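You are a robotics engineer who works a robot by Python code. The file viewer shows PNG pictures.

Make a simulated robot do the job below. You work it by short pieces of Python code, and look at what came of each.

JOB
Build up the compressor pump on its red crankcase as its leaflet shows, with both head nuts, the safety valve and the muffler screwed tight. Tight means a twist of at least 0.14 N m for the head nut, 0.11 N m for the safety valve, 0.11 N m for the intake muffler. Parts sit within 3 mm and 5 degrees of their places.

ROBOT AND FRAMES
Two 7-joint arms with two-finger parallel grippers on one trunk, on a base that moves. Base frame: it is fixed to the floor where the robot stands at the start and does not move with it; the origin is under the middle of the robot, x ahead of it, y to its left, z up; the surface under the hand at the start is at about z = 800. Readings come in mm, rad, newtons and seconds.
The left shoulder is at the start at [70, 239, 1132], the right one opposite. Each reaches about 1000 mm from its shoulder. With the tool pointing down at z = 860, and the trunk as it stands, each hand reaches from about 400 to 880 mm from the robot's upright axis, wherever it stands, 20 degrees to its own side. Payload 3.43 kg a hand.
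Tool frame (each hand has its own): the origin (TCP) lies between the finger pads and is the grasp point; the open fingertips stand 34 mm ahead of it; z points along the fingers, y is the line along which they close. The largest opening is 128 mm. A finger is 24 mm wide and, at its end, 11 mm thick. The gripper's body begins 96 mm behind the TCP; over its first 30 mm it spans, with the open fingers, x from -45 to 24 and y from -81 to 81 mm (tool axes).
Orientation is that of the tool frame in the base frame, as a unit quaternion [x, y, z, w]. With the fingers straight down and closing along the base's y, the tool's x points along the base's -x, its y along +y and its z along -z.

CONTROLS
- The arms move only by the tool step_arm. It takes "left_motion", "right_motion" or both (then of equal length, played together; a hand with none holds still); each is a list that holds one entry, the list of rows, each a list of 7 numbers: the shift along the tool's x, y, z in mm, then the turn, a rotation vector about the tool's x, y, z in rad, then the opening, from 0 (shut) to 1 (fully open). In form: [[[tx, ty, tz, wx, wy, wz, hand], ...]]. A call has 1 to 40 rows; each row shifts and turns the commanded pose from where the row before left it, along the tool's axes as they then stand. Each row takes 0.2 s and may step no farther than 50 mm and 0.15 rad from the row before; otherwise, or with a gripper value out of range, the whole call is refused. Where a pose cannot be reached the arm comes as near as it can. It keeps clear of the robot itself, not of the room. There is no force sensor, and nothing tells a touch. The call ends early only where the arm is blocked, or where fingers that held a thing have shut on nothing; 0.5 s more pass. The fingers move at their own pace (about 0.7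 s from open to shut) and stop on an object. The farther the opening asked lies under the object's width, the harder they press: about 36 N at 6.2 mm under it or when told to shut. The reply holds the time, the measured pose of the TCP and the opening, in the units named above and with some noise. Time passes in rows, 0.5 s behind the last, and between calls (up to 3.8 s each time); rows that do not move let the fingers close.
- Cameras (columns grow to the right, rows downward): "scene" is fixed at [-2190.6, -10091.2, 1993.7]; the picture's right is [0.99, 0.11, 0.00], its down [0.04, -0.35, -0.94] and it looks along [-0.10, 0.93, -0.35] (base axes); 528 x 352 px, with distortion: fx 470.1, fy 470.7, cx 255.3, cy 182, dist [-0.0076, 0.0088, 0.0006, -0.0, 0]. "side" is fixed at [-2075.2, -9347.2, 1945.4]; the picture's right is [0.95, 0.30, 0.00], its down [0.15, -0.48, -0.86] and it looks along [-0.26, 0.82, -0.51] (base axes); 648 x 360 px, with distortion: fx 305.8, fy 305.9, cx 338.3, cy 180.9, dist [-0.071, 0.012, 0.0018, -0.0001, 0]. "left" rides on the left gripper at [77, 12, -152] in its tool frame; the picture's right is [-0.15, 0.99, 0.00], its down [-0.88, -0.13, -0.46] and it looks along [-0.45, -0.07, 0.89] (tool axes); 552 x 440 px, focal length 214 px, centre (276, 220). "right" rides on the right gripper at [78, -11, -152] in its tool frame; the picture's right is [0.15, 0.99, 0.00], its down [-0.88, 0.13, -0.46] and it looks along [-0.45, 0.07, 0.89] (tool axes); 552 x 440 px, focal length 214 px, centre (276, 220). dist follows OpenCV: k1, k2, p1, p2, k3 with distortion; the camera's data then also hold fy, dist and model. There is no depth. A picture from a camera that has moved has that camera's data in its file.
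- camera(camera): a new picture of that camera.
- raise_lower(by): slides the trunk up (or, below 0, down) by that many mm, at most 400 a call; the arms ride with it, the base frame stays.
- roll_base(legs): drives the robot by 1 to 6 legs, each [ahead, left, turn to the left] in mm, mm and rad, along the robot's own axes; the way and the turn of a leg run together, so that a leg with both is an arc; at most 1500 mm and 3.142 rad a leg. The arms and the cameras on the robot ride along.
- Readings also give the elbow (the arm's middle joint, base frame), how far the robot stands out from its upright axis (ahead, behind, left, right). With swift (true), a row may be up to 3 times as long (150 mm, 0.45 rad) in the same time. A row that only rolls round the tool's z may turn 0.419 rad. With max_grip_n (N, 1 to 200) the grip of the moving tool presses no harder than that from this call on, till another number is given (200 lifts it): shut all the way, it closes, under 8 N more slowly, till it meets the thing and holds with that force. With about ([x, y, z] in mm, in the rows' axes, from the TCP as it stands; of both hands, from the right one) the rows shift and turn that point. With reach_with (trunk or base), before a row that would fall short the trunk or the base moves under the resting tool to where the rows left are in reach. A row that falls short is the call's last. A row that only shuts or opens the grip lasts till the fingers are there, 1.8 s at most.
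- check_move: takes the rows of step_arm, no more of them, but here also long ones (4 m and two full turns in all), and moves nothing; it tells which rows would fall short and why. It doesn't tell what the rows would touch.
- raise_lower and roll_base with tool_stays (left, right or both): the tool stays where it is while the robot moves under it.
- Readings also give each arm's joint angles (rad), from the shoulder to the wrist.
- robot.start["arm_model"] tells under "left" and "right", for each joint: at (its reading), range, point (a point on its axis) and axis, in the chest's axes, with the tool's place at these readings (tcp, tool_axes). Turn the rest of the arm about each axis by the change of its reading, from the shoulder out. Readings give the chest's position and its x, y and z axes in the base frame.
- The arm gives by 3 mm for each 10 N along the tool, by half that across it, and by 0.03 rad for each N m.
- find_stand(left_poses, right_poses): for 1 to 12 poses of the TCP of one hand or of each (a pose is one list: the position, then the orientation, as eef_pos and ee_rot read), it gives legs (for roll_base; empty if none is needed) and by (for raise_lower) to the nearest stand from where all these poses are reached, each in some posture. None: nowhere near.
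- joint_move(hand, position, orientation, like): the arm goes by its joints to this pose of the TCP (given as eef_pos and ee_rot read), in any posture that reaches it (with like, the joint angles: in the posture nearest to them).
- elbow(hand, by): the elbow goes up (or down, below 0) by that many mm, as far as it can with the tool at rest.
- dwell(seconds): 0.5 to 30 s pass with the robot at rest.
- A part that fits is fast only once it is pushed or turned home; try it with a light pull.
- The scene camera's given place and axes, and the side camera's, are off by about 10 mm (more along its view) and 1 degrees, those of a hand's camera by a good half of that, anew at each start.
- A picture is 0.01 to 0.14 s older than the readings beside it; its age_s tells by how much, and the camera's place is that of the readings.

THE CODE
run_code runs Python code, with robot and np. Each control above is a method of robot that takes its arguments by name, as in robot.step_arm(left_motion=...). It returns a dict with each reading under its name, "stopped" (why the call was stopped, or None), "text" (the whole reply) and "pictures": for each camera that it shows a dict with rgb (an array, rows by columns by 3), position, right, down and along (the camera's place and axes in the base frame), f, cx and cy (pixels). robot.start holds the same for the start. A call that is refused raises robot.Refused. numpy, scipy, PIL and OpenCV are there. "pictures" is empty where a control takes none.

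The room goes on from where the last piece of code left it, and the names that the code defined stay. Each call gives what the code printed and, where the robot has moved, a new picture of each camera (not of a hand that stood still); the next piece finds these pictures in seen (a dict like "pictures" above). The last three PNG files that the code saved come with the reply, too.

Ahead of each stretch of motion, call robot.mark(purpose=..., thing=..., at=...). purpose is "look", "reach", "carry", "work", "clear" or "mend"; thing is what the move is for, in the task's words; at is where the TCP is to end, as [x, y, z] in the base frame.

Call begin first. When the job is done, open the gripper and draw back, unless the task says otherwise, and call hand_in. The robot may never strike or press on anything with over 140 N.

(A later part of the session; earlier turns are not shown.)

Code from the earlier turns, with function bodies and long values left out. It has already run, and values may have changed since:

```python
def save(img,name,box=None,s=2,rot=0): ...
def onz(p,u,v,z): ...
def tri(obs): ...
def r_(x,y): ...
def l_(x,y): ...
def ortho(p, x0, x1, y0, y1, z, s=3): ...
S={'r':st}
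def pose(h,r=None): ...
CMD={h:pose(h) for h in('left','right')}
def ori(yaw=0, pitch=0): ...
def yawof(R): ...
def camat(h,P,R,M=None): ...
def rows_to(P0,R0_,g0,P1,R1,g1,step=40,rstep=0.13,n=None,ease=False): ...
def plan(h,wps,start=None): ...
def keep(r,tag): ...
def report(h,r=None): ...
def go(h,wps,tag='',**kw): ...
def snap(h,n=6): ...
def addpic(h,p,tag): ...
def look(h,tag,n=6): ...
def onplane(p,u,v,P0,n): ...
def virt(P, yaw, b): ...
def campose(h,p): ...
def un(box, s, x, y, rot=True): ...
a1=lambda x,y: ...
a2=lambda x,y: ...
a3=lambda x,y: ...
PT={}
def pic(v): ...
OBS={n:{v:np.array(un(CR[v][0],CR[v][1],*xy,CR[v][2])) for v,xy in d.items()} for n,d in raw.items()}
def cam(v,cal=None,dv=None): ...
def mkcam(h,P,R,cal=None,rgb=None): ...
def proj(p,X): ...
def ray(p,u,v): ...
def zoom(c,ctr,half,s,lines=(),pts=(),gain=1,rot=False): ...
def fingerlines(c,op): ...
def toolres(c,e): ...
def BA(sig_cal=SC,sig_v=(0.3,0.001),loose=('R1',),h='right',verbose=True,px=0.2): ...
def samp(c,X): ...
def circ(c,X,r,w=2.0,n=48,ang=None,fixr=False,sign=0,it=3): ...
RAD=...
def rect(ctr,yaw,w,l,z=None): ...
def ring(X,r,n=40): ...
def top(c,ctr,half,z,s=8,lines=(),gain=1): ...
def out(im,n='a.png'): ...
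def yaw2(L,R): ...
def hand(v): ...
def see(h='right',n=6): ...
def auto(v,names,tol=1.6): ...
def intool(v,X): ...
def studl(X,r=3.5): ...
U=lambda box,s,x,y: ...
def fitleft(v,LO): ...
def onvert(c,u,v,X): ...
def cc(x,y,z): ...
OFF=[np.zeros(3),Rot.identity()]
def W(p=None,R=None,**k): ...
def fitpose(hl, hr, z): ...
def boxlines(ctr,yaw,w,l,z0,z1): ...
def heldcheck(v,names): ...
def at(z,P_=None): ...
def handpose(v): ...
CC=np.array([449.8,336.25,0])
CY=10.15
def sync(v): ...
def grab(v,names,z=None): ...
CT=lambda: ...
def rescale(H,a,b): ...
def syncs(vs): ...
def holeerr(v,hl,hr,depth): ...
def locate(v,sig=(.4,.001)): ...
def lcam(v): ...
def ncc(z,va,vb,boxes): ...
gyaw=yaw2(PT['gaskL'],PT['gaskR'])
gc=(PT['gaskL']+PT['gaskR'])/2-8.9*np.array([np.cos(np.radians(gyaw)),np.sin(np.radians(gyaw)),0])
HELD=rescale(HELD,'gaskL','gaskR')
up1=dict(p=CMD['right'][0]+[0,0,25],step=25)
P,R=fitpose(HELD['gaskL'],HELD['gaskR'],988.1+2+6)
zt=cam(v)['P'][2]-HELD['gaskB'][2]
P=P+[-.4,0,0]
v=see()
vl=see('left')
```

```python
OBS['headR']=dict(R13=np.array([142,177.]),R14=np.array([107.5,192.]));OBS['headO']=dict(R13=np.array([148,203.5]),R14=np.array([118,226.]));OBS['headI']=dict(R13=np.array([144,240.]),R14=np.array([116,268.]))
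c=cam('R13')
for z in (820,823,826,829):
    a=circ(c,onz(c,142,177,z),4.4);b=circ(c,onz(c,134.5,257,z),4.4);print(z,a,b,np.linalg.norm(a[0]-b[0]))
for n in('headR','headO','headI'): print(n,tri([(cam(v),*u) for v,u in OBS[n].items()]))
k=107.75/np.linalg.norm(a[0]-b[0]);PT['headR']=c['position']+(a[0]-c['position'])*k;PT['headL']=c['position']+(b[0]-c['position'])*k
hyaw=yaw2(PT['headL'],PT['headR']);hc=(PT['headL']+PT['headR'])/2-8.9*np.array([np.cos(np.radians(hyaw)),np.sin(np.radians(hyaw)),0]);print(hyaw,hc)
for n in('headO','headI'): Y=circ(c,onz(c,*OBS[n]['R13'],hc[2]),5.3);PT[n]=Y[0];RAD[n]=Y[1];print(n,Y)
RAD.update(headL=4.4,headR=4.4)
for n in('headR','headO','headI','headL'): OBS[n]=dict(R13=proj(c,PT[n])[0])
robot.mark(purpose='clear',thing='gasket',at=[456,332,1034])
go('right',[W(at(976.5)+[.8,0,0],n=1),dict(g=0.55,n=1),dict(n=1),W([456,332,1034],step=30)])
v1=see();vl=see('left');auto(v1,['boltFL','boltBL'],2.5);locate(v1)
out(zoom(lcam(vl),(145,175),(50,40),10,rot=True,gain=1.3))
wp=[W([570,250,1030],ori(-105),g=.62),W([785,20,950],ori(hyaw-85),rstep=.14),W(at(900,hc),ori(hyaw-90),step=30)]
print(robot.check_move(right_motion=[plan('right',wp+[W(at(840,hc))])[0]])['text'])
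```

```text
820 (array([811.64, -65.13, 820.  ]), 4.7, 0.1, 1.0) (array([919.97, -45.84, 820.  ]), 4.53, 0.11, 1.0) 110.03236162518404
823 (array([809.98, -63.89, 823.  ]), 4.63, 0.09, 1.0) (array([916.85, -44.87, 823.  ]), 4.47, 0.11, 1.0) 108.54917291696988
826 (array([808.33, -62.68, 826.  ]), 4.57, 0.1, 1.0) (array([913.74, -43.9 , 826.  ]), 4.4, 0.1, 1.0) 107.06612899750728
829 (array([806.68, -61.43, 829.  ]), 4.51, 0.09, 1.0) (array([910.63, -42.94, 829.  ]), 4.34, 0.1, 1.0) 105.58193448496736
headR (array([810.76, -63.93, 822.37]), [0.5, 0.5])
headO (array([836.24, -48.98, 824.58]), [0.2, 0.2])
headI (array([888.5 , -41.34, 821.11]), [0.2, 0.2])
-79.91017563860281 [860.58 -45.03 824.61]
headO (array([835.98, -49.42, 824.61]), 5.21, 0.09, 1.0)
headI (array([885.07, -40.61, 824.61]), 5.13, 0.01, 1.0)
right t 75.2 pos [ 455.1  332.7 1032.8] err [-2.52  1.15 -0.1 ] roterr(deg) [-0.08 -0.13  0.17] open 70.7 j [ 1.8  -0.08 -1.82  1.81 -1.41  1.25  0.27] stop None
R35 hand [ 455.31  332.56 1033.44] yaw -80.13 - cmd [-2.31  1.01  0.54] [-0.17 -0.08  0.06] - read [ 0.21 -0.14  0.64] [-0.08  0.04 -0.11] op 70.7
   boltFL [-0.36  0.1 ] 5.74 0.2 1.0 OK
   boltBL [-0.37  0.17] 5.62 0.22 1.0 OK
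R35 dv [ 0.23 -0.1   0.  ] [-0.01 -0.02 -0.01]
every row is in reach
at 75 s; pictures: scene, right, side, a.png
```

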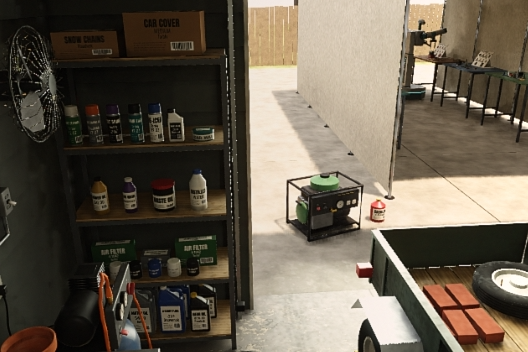

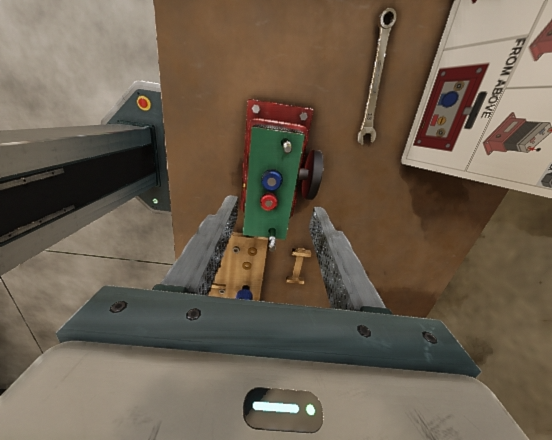

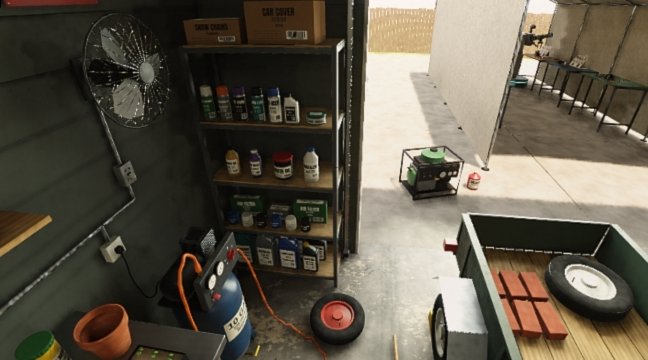

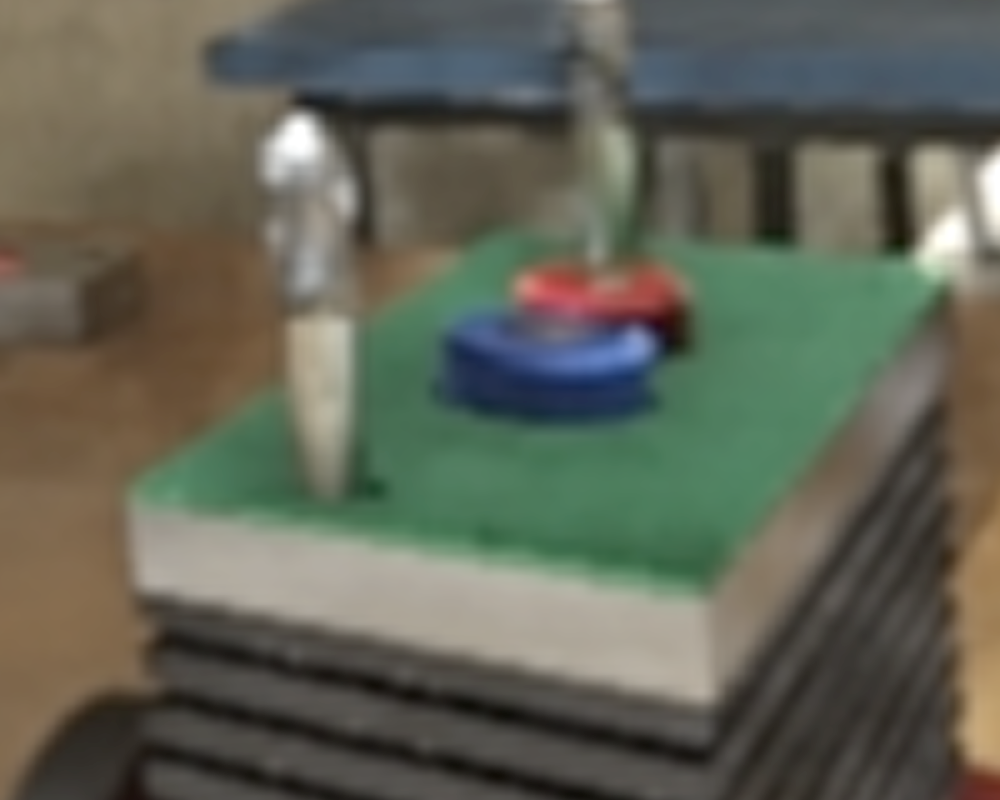

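```python
robot.mark(purpose='reach',thing='cylinder head',at=list(at(840,hc)))
syncs(['R13','R14','R6'])
go('right',[W([570,250,1030],ori(-105),g=.62),W([785,20,950],ori(hyaw-85),rstep=.14),W(at(885,hc),ori(hyaw-90),step=32)])
v=see();auto(v,['headL','headR','headO','headI'],3.5)
out(top(cam(v),hc,(85,60),hc[2],6,[rect(hc,hyaw,56,129)],1.3),'a.png')
```

```text
off [-0.95  0.17  2.03] [-0.08 -0.04 -0.03]
right t 79.2 pos [861.8 -44.4 885.9] err [0.27 0.8  2.93] roterr(deg) [ 0.17 -0.25  0.1 ] open 80.7 j [ 1.53  0.46 -2.02  0.95 -1.32  1.16  0.45] stop None
R36 hand [860.94 -43.55 886.5 ] yaw -169.9 - cmd [-0.59  1.65  3.54] [ 0.19 -0.2  -0.02] - read [-0.86  0.85  0.6 ] [ 0.03  0.05 -0.11] op 80.7
   headL [ 0.74 -0.72] 4.54 0.1 1.0 OK
   headR [ 0.59 -0.53] 4.32 0.1 1.0 OK
   headO [ 0.58 -0.53] 5.04 0.11 1.0 OK
   headI [ 0.68 -0.67] 5.21 0.07 1.0 OK
at 79 s; pictures: scene, right, side, a.png
```

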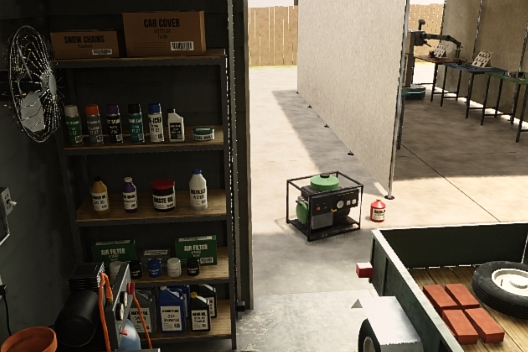

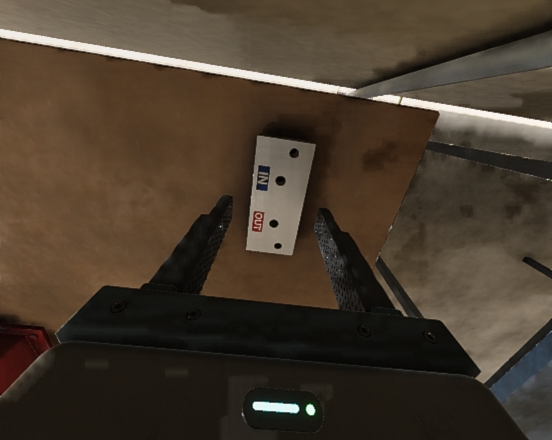

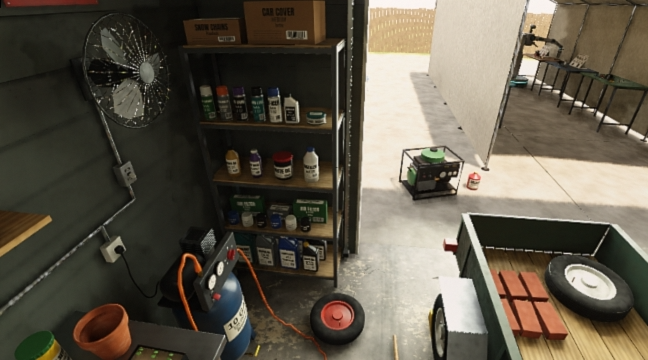

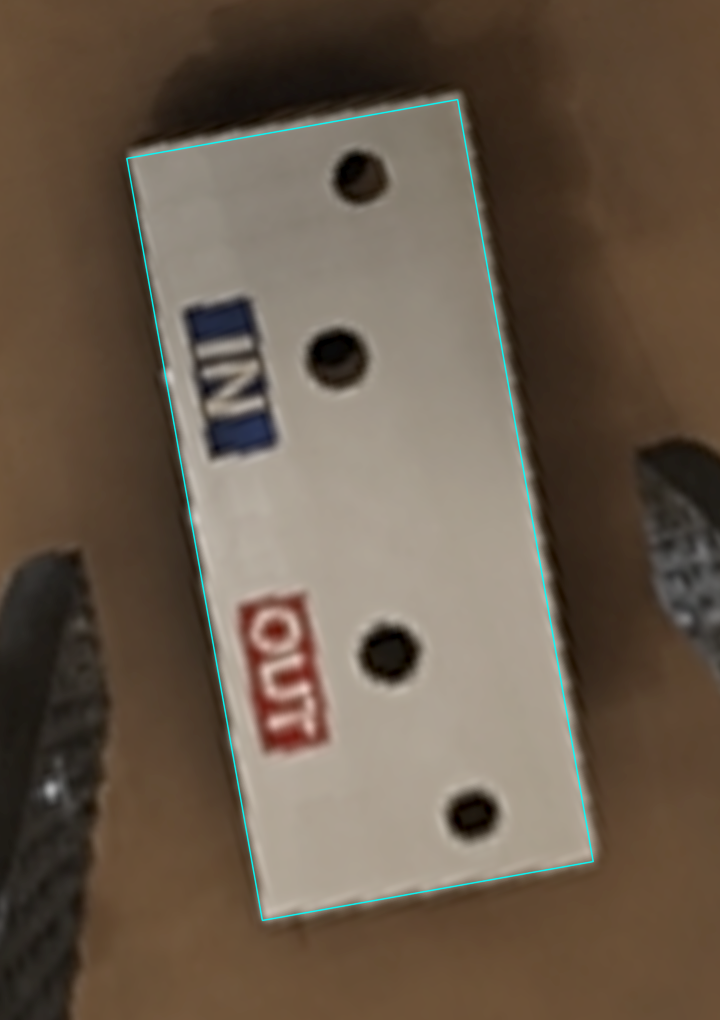

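```python
sync('R36');g=hc+[.6,-.6,0]
r=go('right',[W(at(840,g),ori(hyaw-90),g=.55,step=16)])
go('right',[dict(g=0,n=1)],max_grip_n=40)
v=see();HELD=grab(v,['headL','headR','headO','headI']);HELD=rescale(HELD,'headL','headR')
assert 50<S['r']['right_opening']<58
up1=dict(p=CMD['right'][0]+[0,0,25],step=25)
syncs(['R21','R27','R29','R32','R33','R35'])
P,R=fitpose(HELD['headL'],HELD['headR'],988.1+25+6);print(P,yawof(R))
robot.mark(purpose='carry',thing='cylinder head',at=list(at(987)))
go('right',[up1,W([780,35,945],ori(-152),rstep=.14),W([560,255,1045],ori(-102),rstep=.14),W(P+[10,-7,5],R,step=32),W(P,R,n=1)])
v=see();vl=see('left');heldcheck(v,HELD);auto(v,['boltFL','boltBL'],2.5);locate(v);holeerr(v,HELD['headL'],HELD['headR'],25)
zt=cam(v)['P'][2]-HELD['headO'][2]
out(zoom(lcam(vl),(150,215),(60,50),8,boxlines(CC,CY,56,129,zt-25,zt),rot=True,gain=1.3))
```

```text
right t 80.3 pos [861.7 -46.6 841.1] err [-0.07  0.68  4.64] roterr(deg) [-0.08  0.24  0.11] open 70.4 j [ 1.44  0.41 -2.01  0.84 -1.32  1.13  0.39] stop None
right t 81.2 pos [861.5 -46.6 841. ] err [-0.27  0.68  4.54] roterr(deg) [0.06 0.02 0.11] open 56.0 j [ 1.44  0.41 -2.01  0.84 -1.32  1.13  0.39] stop None
R37 hand [861.73 -45.74 840.28] yaw -169.83 - cmd [-0.04  1.54  3.82] [0.04 0.08 0.06] - read [ 0.23  0.86 -0.72] [-0.02  0.06 -0.05] op 56.0
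   headL [ 0.08 -1.32] (4.6, 0.01, 1.0) [52.79  9.36 15.41]
   headR [-0.33 -1.32] (4.42, 0.1, 1.0) [-55.37   9.14  15.97]
   headO [-0.26 -1.17] (5.17, 0.1, 1.0) [-26.37   0.16  15.81]
   headI [-0.02 -1.14] (5.24, 0.1, 1.0) [23.74  0.16 15.54]
k 0.9962 {'headL': array([52.91,  9.28, 14.78]), 'headR': array([-54.84,   9.07,  15.34]), 'headO': array([-25.95,   0.12,  15.17]), 'headI': array([23.97,  0.12, 14.91])}
off [-1.44  0.31  1.04] [-0.11 -0.07  0.09]
[ 449.35  337.21 1034.15] -79.73434407659055
right t 85.5 pos [ 449.4  336.6 1033.6] err [-1.39 -0.3   0.49] roterr(deg) [-0.24  0.19  0.22] open 56.0 j [ 1.81 -0.1  -1.83  1.81 -1.4   1.25  0.27] stop None
R38 hand [ 449.58  336.82 1033.95] yaw -79.68 - cmd [-1.21 -0.08  0.85] [-0.15  0.17  0.15] - read [0.18 0.22 0.35] [ 0.09 -0.01 -0.07] op 56.0
  slip headL [-0.07  0.  ] (4.57, 0.01, 1.0)
  slip headR [-0.11  0.2 ] (4.34, 0.1, 1.0)
  slip headO [ 0.01 -0.03] (5.23, 0.11, 1.0)
  slip headI [-0.02 -0.02] (5.24, 0.09, 1.0)
   boltFL [0.45 0.17] 5.67 0.2 1.0 OK
   boltBL [0.35 0.25] 5.61 0.19 1.0 OK
R38 dv [-0.27 -0.14  0.02] [-0.01  0.02  0.  ]
holes vs studs [array([-0.27, -0.58,  5.77]), array([-0.17, -0.55,  5.78])] tilt [-0.27 -0.05]
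at 86 s; pictures: scene, right, side, a.png
```

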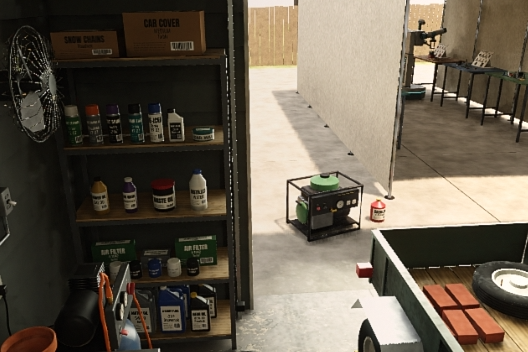

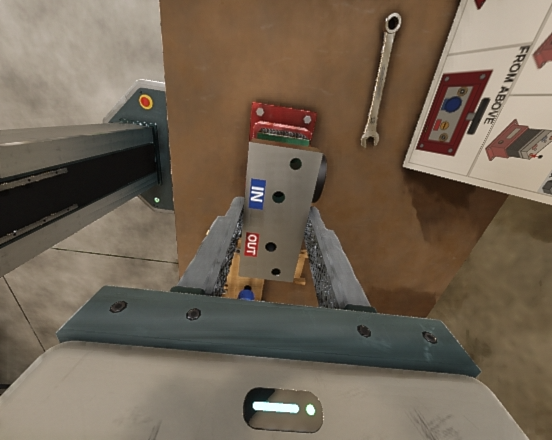

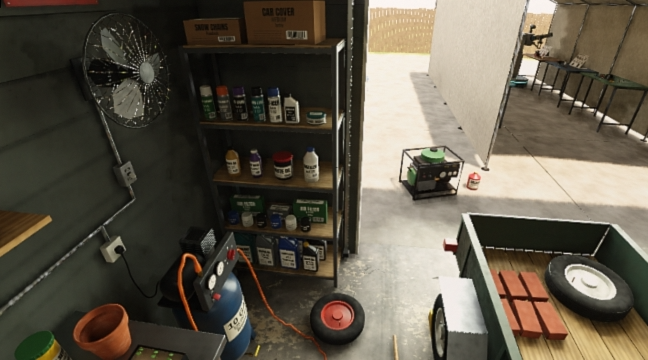

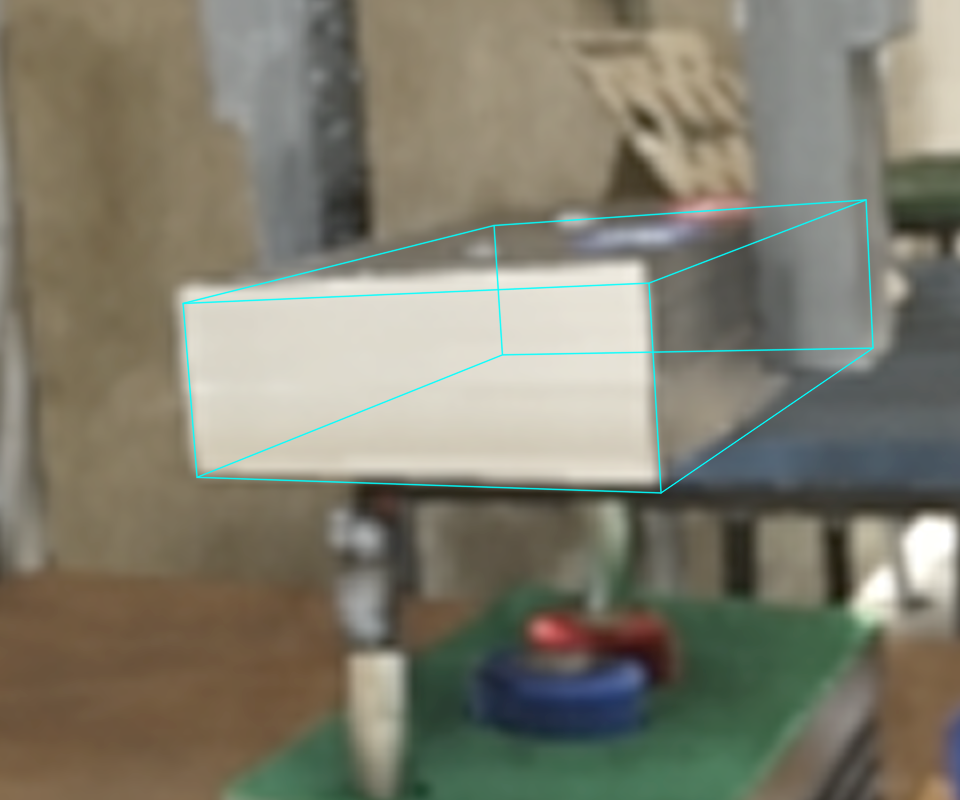

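```python
P=P+[.2,0,0]
r=go('right',[W(at(1022),R,n=3)])
v=see();auto(v,['boltFL','boltBL'],2.5);locate(v);heldcheck(v,['headI','headO']);holeerr(v,HELD['headL'],HELD['headR'],25)
c=cam(v);sl=max(np.linalg.norm(circ(c,c['P']+c['R'].apply(HELD[n]),RAD[n])[0]-c['P']-c['R'].apply(HELD[n])) for n in('headI','headO'))
if c['P'][2]<1024 and sl<.7:
    r=go('right',[W(at(1000),step=11),W(at(982),step=6)])
    v=see();auto(v,['boltFL','boltBL'],2.5);locate(v);heldcheck(v,['headI','headO']);holeerr(v,HELD['headL'],HELD['headR'],25)
vl=see('left');zt=cam(v)['P'][2]-HELD['headO'][2];print(zt)
out(zoom(lcam(vl),(145,180),(55,45),9,rot=True,gain=1.3))
out(top(cam(v),CC,(50,90),zt,6,[rect(CC,CY,56,129,zt)],1.3),'b.png')
```

```text
right t 86.6 pos [ 449.5  337.2 1022.5] err [-1.49  0.3   1.54] roterr(deg) [-0.24  0.19  0.22] open 56.0 j [ 1.79 -0.1  -1.84  1.81 -1.42  1.24  0.28] stop None
R39 hand [ 449.33  336.68 1022.4 ] yaw -79.66 - cmd [-1.65 -0.21  1.45] [-0.22  0.08  0.17] - read [-0.17 -0.52 -0.1 ] [ 0.02 -0.11 -0.05] op 56.0
   boltFL [ 0.14 -0.63] 5.75 0.15 1.0 OK
   boltBL [ 0.33 -0.61] 5.71 0.19 1.0 OK
R39 dv [-0.16  0.44 -0.06] [0.03 0.01 0.  ]
  slip headI [-0.03  0.  ] (5.25, 0.1, 1.0)
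  slip headO [-0.01  0.01] (5.2, 0.1, 1.0)
holes vs studs [array([-0.36, -0.15, -5.89]), array([-0.22, -0.11, -5.79])] tilt [-0.16 -0.08]
right t 88.0 pos [448.4 337.9 986. ] err [-2.59  1.    5.04] roterr(deg) [-0.12 -0.21  0.38] open 56.0 j [ 1.74 -0.12 -1.89  1.79 -1.48  1.21  0.29] stop None
R40 hand [448.81 337.38 987.19] yaw -79.61 - cmd [-2.18  0.48  6.24] [-0.14 -0.16  0.22] - read [ 0.41 -0.52  1.19] [-0.02  0.05 -0.16] op 56.0
   boltFL [-0.37  0.24] 5.73 0.19 1.0 OK
   boltBL [-0.54  0.39] 5.64 0.11 1.0 OK
R40 dv [ 0.32 -0.25  0.07] [-0.01 -0.02 -0.02]
  slip headI [-0.01 -0.  ] (5.22, 0.1, 1.0)
  slip headO [-0.01 -0.01] (5.2, 0.1, 1.0)
holes vs studs [array([ -0.25,  -0.12, -40.93]), array([ -0.05,  -0.07, -40.82])] tilt [ 0.11 -0.04]
972.0882124394229
at 88 s; pictures: scene, right, side, a.png, b.png
```

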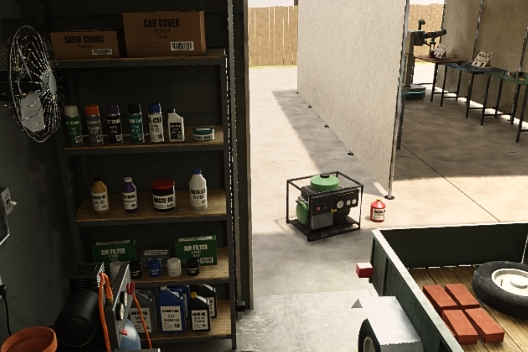

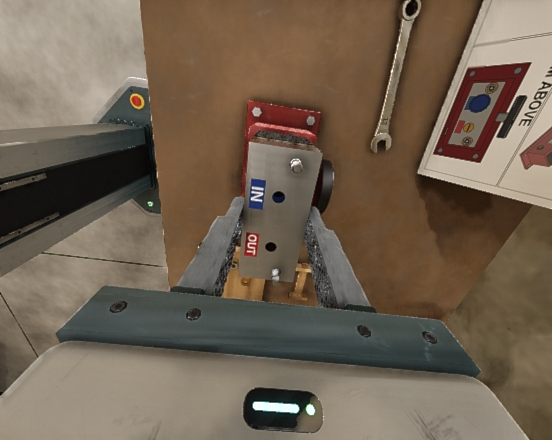

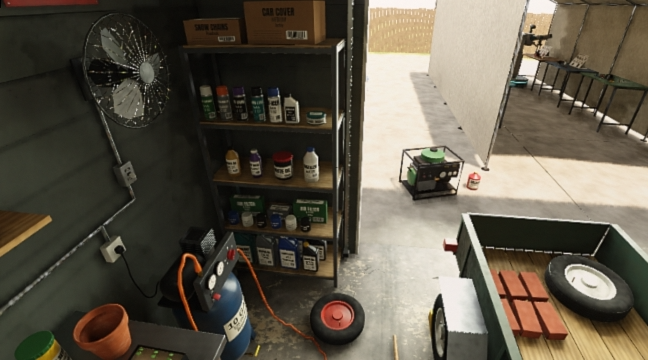

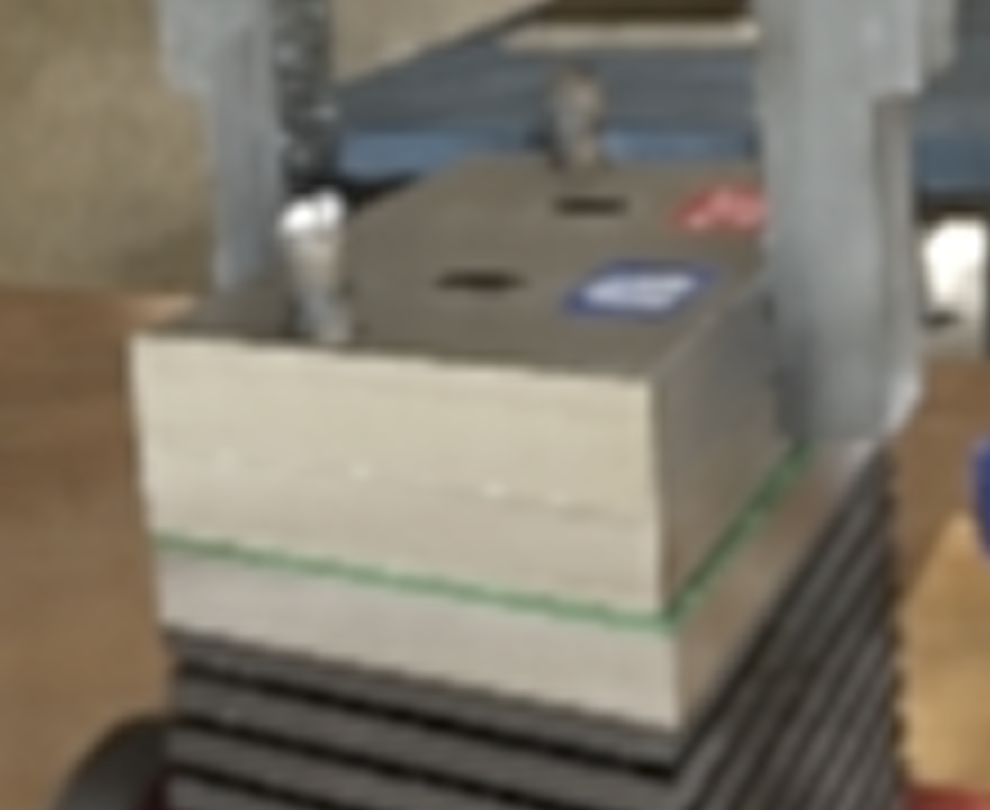

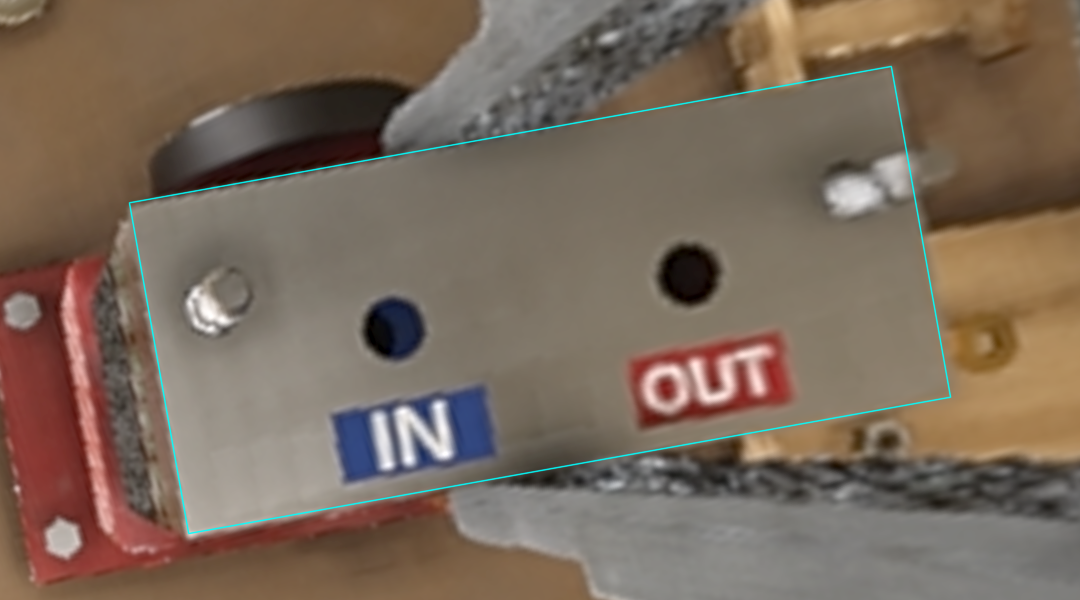

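```python
robot.mark(purpose='clear',thing='cylinder head',at=[450,333,1034])
go('right',[W(at(987),g=0.55,n=1),dict(n=1),W([450,333,1034],step=25)])
v1=see();vl=see('left');ZH=972.1
PT['portI']=cc(0,25,ZH);PT['portO']=cc(0,-25,ZH);RAD.update(portI=5.22,portO=5.22)
auto(v1,['boltFL','boltBL'],2.5);locate(v1);auto(v1,['portI','portO'],2.5)
for n in('portI','portO'): PT[n]=onz(cam(v1),*OBS[n][v1],ZH);print(n,PT[n])
out(top(cam(v1),CC,(40,80),988.1,7,[ring(cc(8.9,53.88,988.1),3.3),ring(cc(8.9,-53.88,988.1),3.3)],1.3),'a.png')
robot.mark(purpose='reach',thing='washer',at=list(at(848,PT['wash2'])))
syncs(['R25','R26','R30','R31'])
go('right',[W([456,235,1030],g=.4),W([460,135,935],g=.26),W(at(866,PT['wash2']),ori(-80),step=36)])
v2=see();RAD.update(wash1=10.1,wash2=10.1)
auto(v2,['wash1','wash2','boltFR','boltBR'],2.5);locate(v2)
out(zoom(cam(v2),(276,200),(110,100),5,[ring(PT['wash1'],10),ring(PT['wash2'],10),ring(PT['nut1'],4),ring(PT['nut2'],4)],rot=True,gain=1.2),'b.png')
```

```text
right t 89.3 pos [ 448.8  333.1 1033.3] err [-2.64  0.41  0.34] roterr(deg) [-0.14 -0.05  0.38] open 71.1 j [ 1.81 -0.09 -1.83  1.82 -1.4   1.24  0.28] stop None
R41 hand [ 448.42  333.28 1033.79] yaw -79.65 - cmd [-3.02  0.59  0.83] [-0.08 -0.11  0.18] - read [-0.38  0.18  0.49] [ 0.05 -0.07 -0.2 ] op 71.1
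   boltFL [-0.38  0.45] 5.75 0.2 1.0 OK
   boltBL [-0.42  0.29] 5.7 0.19 1.0 OK
R41 dv [ 0.27 -0.26  0.02] [-0.02 -0.02  0.  ]
   portI [-0.43 -0.4 ] 5.11 0.08 1.0 OK
   portO [-0.18 -0.37] 5.22 0.1 1.0 OK
portI [444.97 360.45 972.1 ]
portO [454.02 311.27 972.1 ]
off [-1.18  0.17  0.75] [-0.09  0.02  0.1 ]
right t 91.6 pos [459.3 114.4 867.2] err [-2.88 -0.41  1.95] roterr(deg) [-0.24 -0.16  0.01] open 33.1 j [ 1.59  0.32 -2.17  2.21 -1.95  1.1   0.42] stop None
R42 hand [458.86 114.82 867.63] yaw -80.16 - cmd [-3.32  0.01  2.38] [-0.23 -0.17 -0.06] - read [-0.44  0.42  0.43] [ 0.   -0.01 -0.07] op 33.1
   wash1 [-0.88 -1.32] 10.14 0.2 1.0 OK
   wash2 [-1. -1.] 10.34 0.2 0.98 OK
   boltFR [-0.71 -0.82] 5.63 0.2 1.0 OK
   boltBR [-0.56 -0.71] 5.58 0.2 1.0 OK
R42 dv [ 0.84  0.93 -0.44] [-0.01 -0.    0.03]
at 92 s; pictures: scene, right, side, a.png, b.png
```

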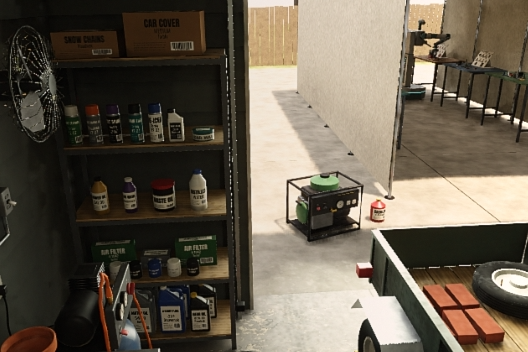

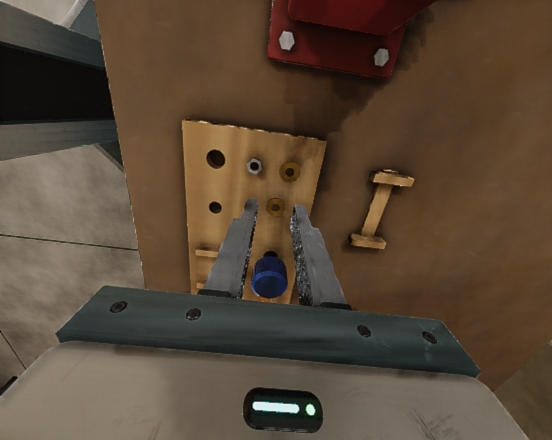

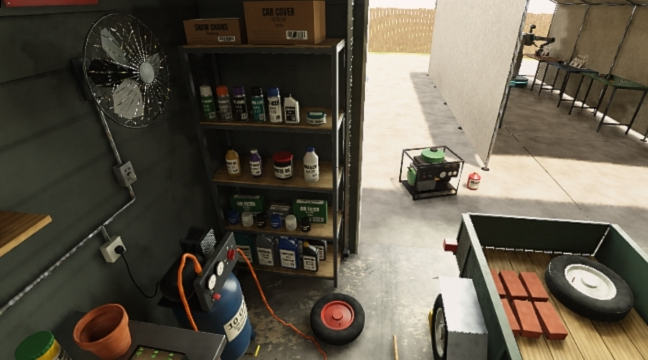

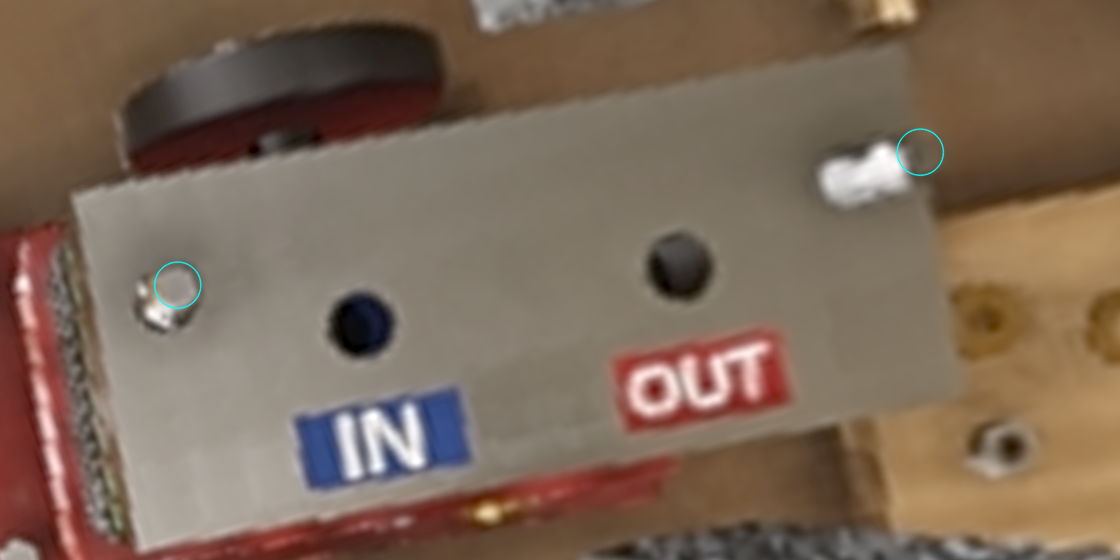

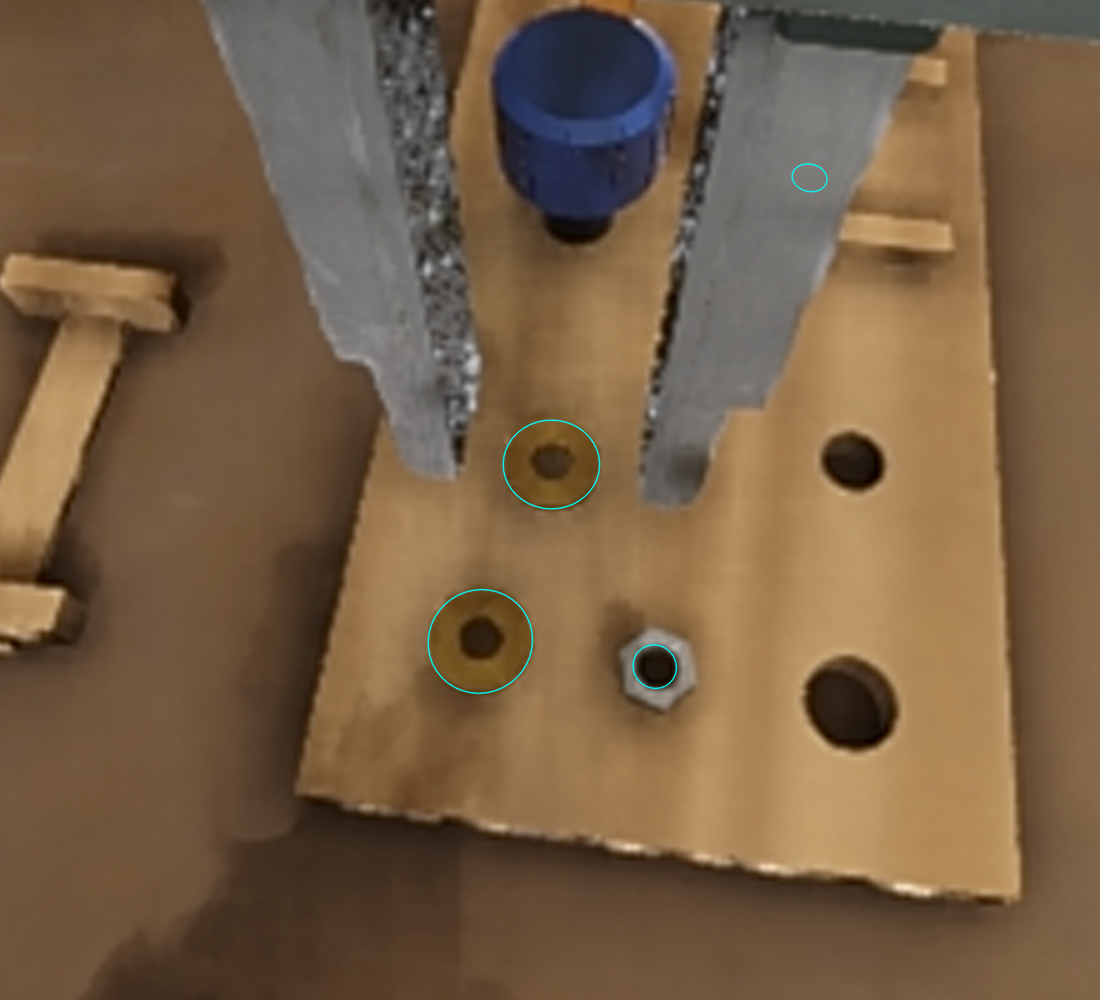

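```python
syncs(['R42','R42','R26'])
r=go('right',[W(at(853,PT['wash2']),ori(-80),g=.22,step=15),W(at(846.8,PT['wash2']),step=3.2)])
v=see();auto(v,['wash1','wash2','boltFR','boltBR'],2.5);locate(v);print(cam(v)['P'],cam(v)['P']-CMD['right'][0])
out(zoom(cam(v),(276,200),(60,50),9,[ring(PT['wash1'],10),ring(PT['wash2'],10)],rot=True,gain=1.2),'b.png')
```

```text
off [-1.99  0.65  1.82] [-0.24 -0.05  0.01]
right t 92.6 pos [459.5 114.2 851.6] err [-3.5  -0.13  6.62] roterr(deg) [-0.15 -0.13  0.15] open 27.8 j [ 1.55  0.32 -2.19  2.18 -1.98  1.08  0.4 ] stop None
R43 hand [459.89 113.96 851.35] yaw -80.02 - cmd [-3.11 -0.37  6.37] [-0.25  0.02 -0.01] - read [ 0.39 -0.24 -0.25] [-0.1   0.15 -0.16] op 27.8
   wash1 [-1.15 -1.02] 10.06 0.11 1.0 OK
   wash2 [-1.14 -1.63] 10.11 0.18 0.98 OK
   boltFR [-1.41 -0.23] 5.64 0.2 1.0 OK
   boltBR [-1.05 -0.01] 5.62 0.2 1.0 OK
R43 dv [ 1.27  0.62 -1.42] [-0.01 -0.02 -0.05]
[461.16 114.59 849.93] [-1.83  0.25  4.95]
at 93 s; pictures: scene, right, side, b.png
```

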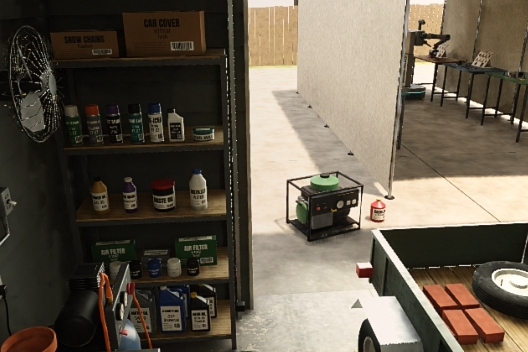

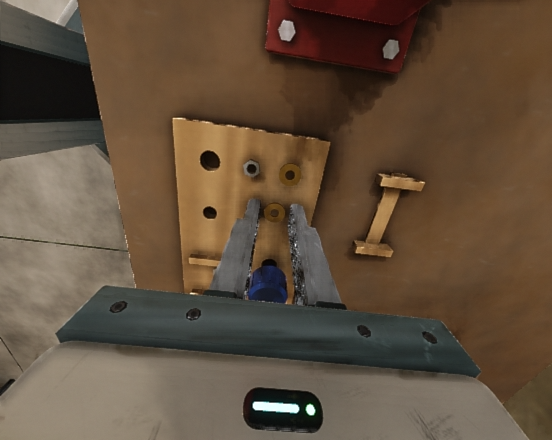

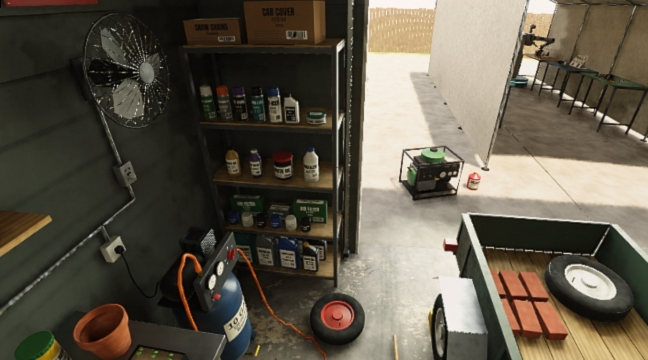

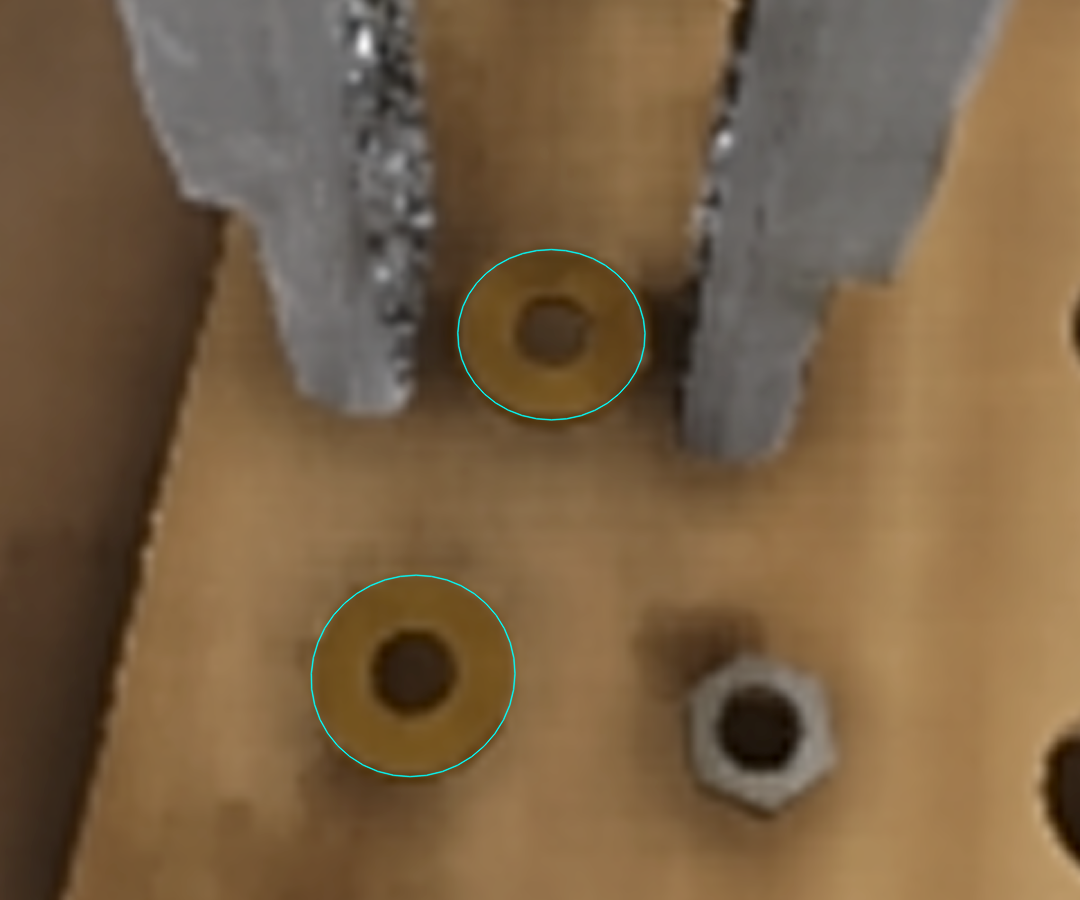

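```python
go('right',[dict(p=CMD['right'][0]+[0,0,2],n=1),dict(g=0,n=1)],max_grip_n=25)
v=see();auto(v,['wash1','boltFR','boltBR'],2.5);locate(v);print(cam(v)['P'])
def heldring(v,zt,r,sign=0,w=1.5):
    c=cam(v);X=c['P']+c['R'].apply([0,0,zt]);Y=circ(c,X,r,w=w,sign=sign);h=c['R'].inv().apply(Y[0]-c['P']);print('  held',h,Y[1:]);return h
heldring(v,34.3,10);heldring(v,33.4,4.3)
assert 17<S['r']['right_opening']<22
up1=dict(p=CMD['right'][0]+[0,0,22],step=11)
h=heldring(v,34.3,10)
syncs(['R33','R35','R38','R39','R41']);R=ori(-80)
SL=cc(8.9,53.88,988.1)+[-.2,0,0];SR=cc(8.9,-53.88,988.1)+[-.2,0,0];print(SL,SR,PT['studL'],PT['studR'])
P=SL+[0,0,6]-R.apply(h);print(P)
robot.mark(purpose='carry',thing='washer',at=list(at(1008)))
go('right',[up1,W([459,160,965]),W([455,240,1042]),W(P+[1,-14,8]),W(P,R,n=1)])
v=see();vl=see('left');auto(v,['boltFL','boltBL','portI','portO'],2.5);locate(v)
h=heldring(v,34.3,10);heldring(v,33.4,4.3);c=cam(v);print('washer - stud',c['P']+c['R'].apply(h)-SL)
out(zoom(lcam(vl),(150,205),(40,30),12,rot=True,gain=1.3))
out(top(c,SL,(35,45),988.1,12,[ring(SL,3.3)],1.3),'b.png')
```

```text
right t 93.2 pos [459.6 114.2 851.6] err [-3.4  -0.13  4.62] roterr(deg) [-0.24 -0.05  0.15] open 18.7 j [ 1.55  0.32 -2.19  2.19 -1.98  1.09  0.41] stop None
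R44 hand [460.02 113.95 851.34] yaw -79.99 - cmd [-2.98 -0.38  4.36] [-0.31  0.04  0.02] - read [ 0.42 -0.25 -0.26] [-0.07  0.1  -0.13] op 18.7
   wash1 [-1.12 -1.03] 10.08 0.19 1.0 OK
   boltFR [-1.33 -0.17] 5.65 0.2 1.0 OK
   boltBR [-0.97  0.03] 5.58 0.19 1.0 OK
R44 dv [ 1.16  0.49 -1.07] [-0.03 -0.01 -0.05]
[461.18 114.44 850.27]
  held [ 0.01  0.05 34.3 ] (10.12, 0.29, 0.85)
  held [ 0.68  0.14 33.4 ] (4.23, 0.1, 1.0)
  held [ 0.01  0.05 34.3 ] (10.12, 0.29, 0.85)
off [-1.86  0.32  0.85] [-0.15  0.03  0.14]
[448.87 390.86 988.1 ] [467.86 284.78 988.1 ] [449.2  391.11 988.18] [467.59 284.48 987.9 ]
[ 448.82  390.83 1028.4 ]
right t 96.4 pos [ 448.4  392.2 1027.4] err [-2.28  1.69 -0.15] roterr(deg) [-0.15  0.03  0.28] open 18.7 j [ 1.78 -0.21 -1.82  1.64 -1.37  1.26  0.22] stop None
R45 hand [ 448.27  391.27 1028.68] yaw -79.99 - cmd [-2.41  0.76  1.13] [-0.18  0.05  0.15] - read [-0.13 -0.93  1.28] [-0.04  0.02 -0.13] op 18.7
   boltFL [-0.28  0.81] 5.49 0.11 1.0 OK
   boltBL [-0.45  1.06] 5.75 0.19 1.0 OK
   portI [1.53 0.82] 3.65 0.34 0.83 -
   portO [0.71 1.33] 4.2 0.39 0.79 -
R45 dv [ 0.24 -0.63  0.12] [-0.05 -0.02 -0.01]
  held [ 0.82  0.19 34.3 ] (10.47, 0.17, 0.88)
  held [ 1.38 -0.12 33.4 ] (3.67, 0.15, 0.94)
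washer - stud [-0.31  0.57  6.4 ]
at 96 s; pictures: scene, right, side, a.png, b.png
```

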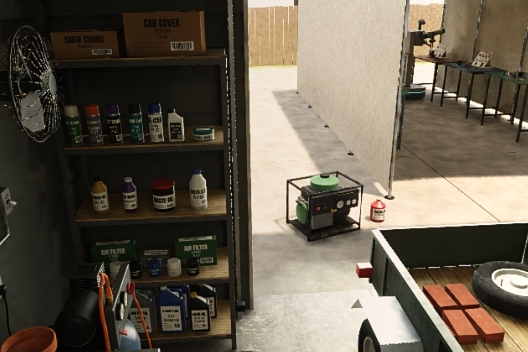

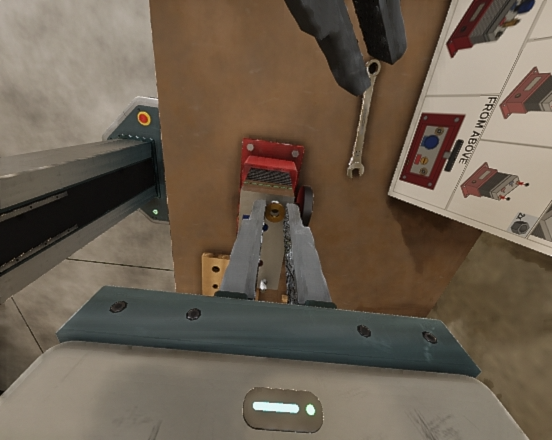

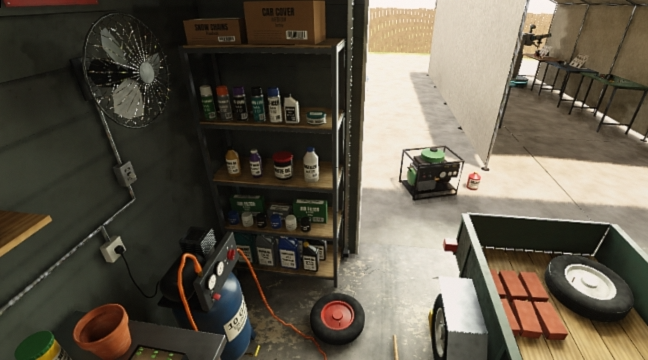

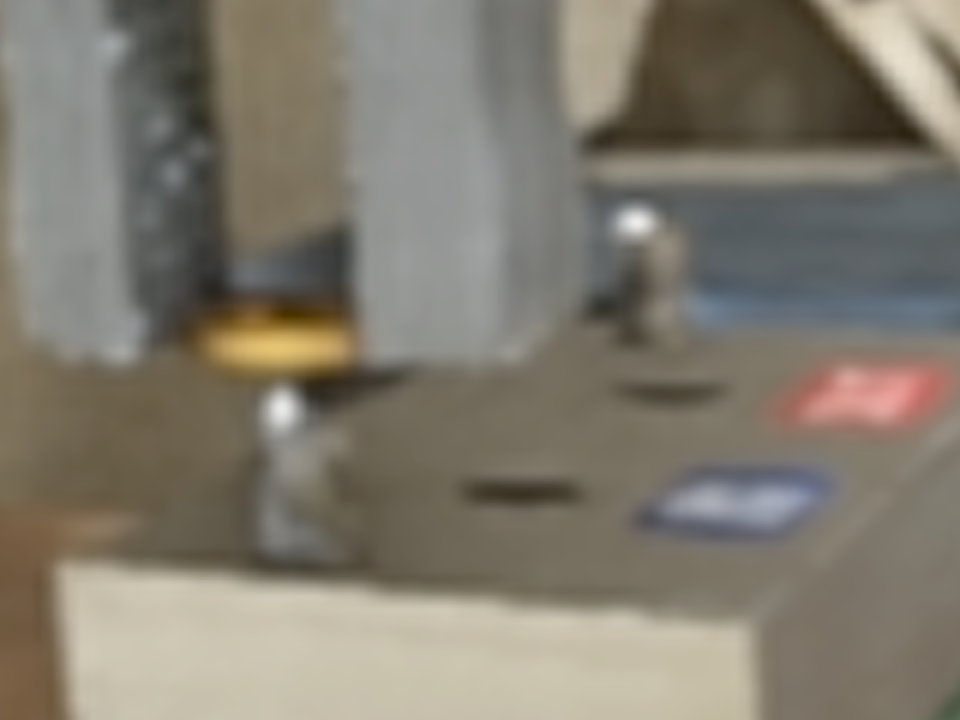

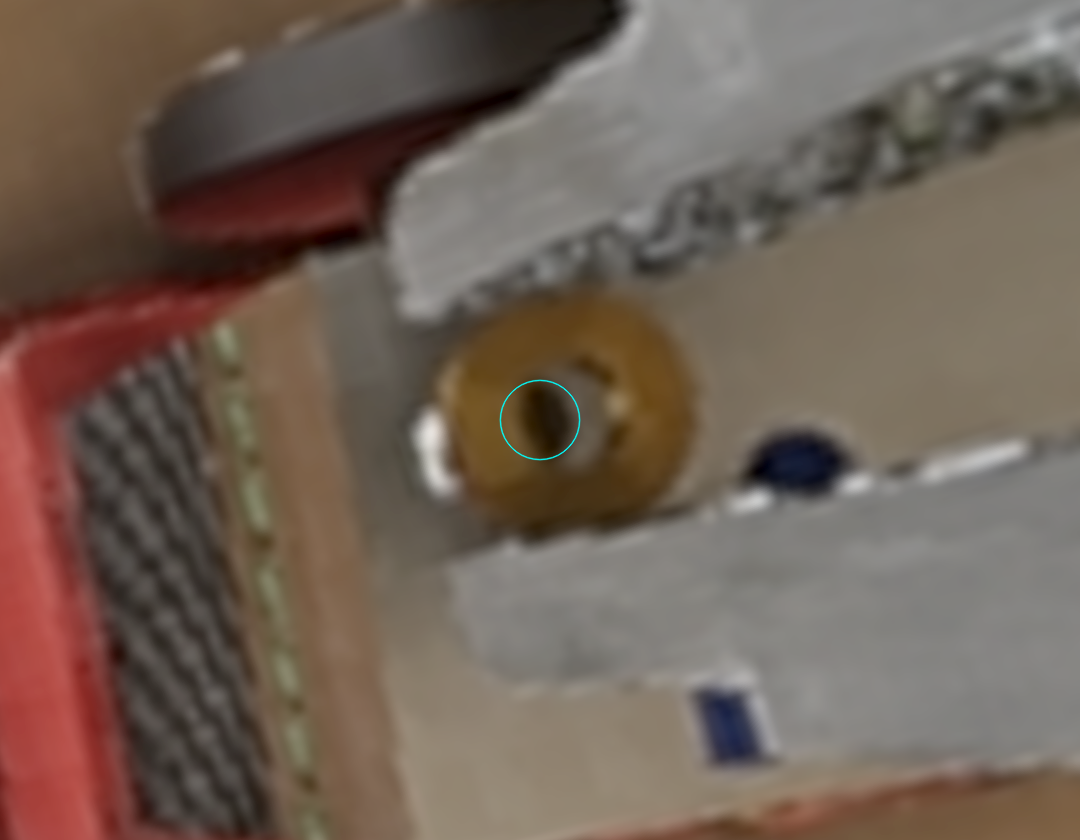

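```python
P=P+[.3,-.4,0]
go('right',[W(at(1020),n=3)])
v=see();vl=see('left');auto(v,['boltFL','boltBL'],2.5);locate(v)
h=heldring(v,34.3,10);c=cam(v);print('washer - stud',c['P']+c['R'].apply(h)-SL)
out(zoom(lcam(vl),(150,205),(40,30),12,rot=True,gain=1.3))
out(top(c,SL,(35,45),988.1,12,[ring(SL,3.3)],1.3),'b.png')
```

```text
right t 97.4 pos [ 450.   391.1 1020.6] err [-0.98  0.99  1.45] roterr(deg) [-0.23  0.1   0.12] open 18.7 j [ 1.77 -0.22 -1.83  1.64 -1.38  1.25  0.23] stop None
R46 hand [ 449.38  391.46 1020.74] yaw -80.05 - cmd [-1.6   1.35  1.59] [-0.21  0.03  0.09] - read [-0.62  0.36  0.14] [ 0.02 -0.07 -0.03] op 18.7
   boltFL [0.9  1.51] 5.76 0.21 0.96 OK
   boltBL [0.73 1.26] 5.64 0.2 1.0 OK
R46 dv [-0.54 -0.93  0.17] [-0.07  0.04  0.02]
  held [ 0.38  0.06 34.3 ] (10.17, 0.18, 0.88)
washer - stud [-0.06 -0.02 -1.49]
at 97 s; pictures: scene, right, side, a.png, b.png
```

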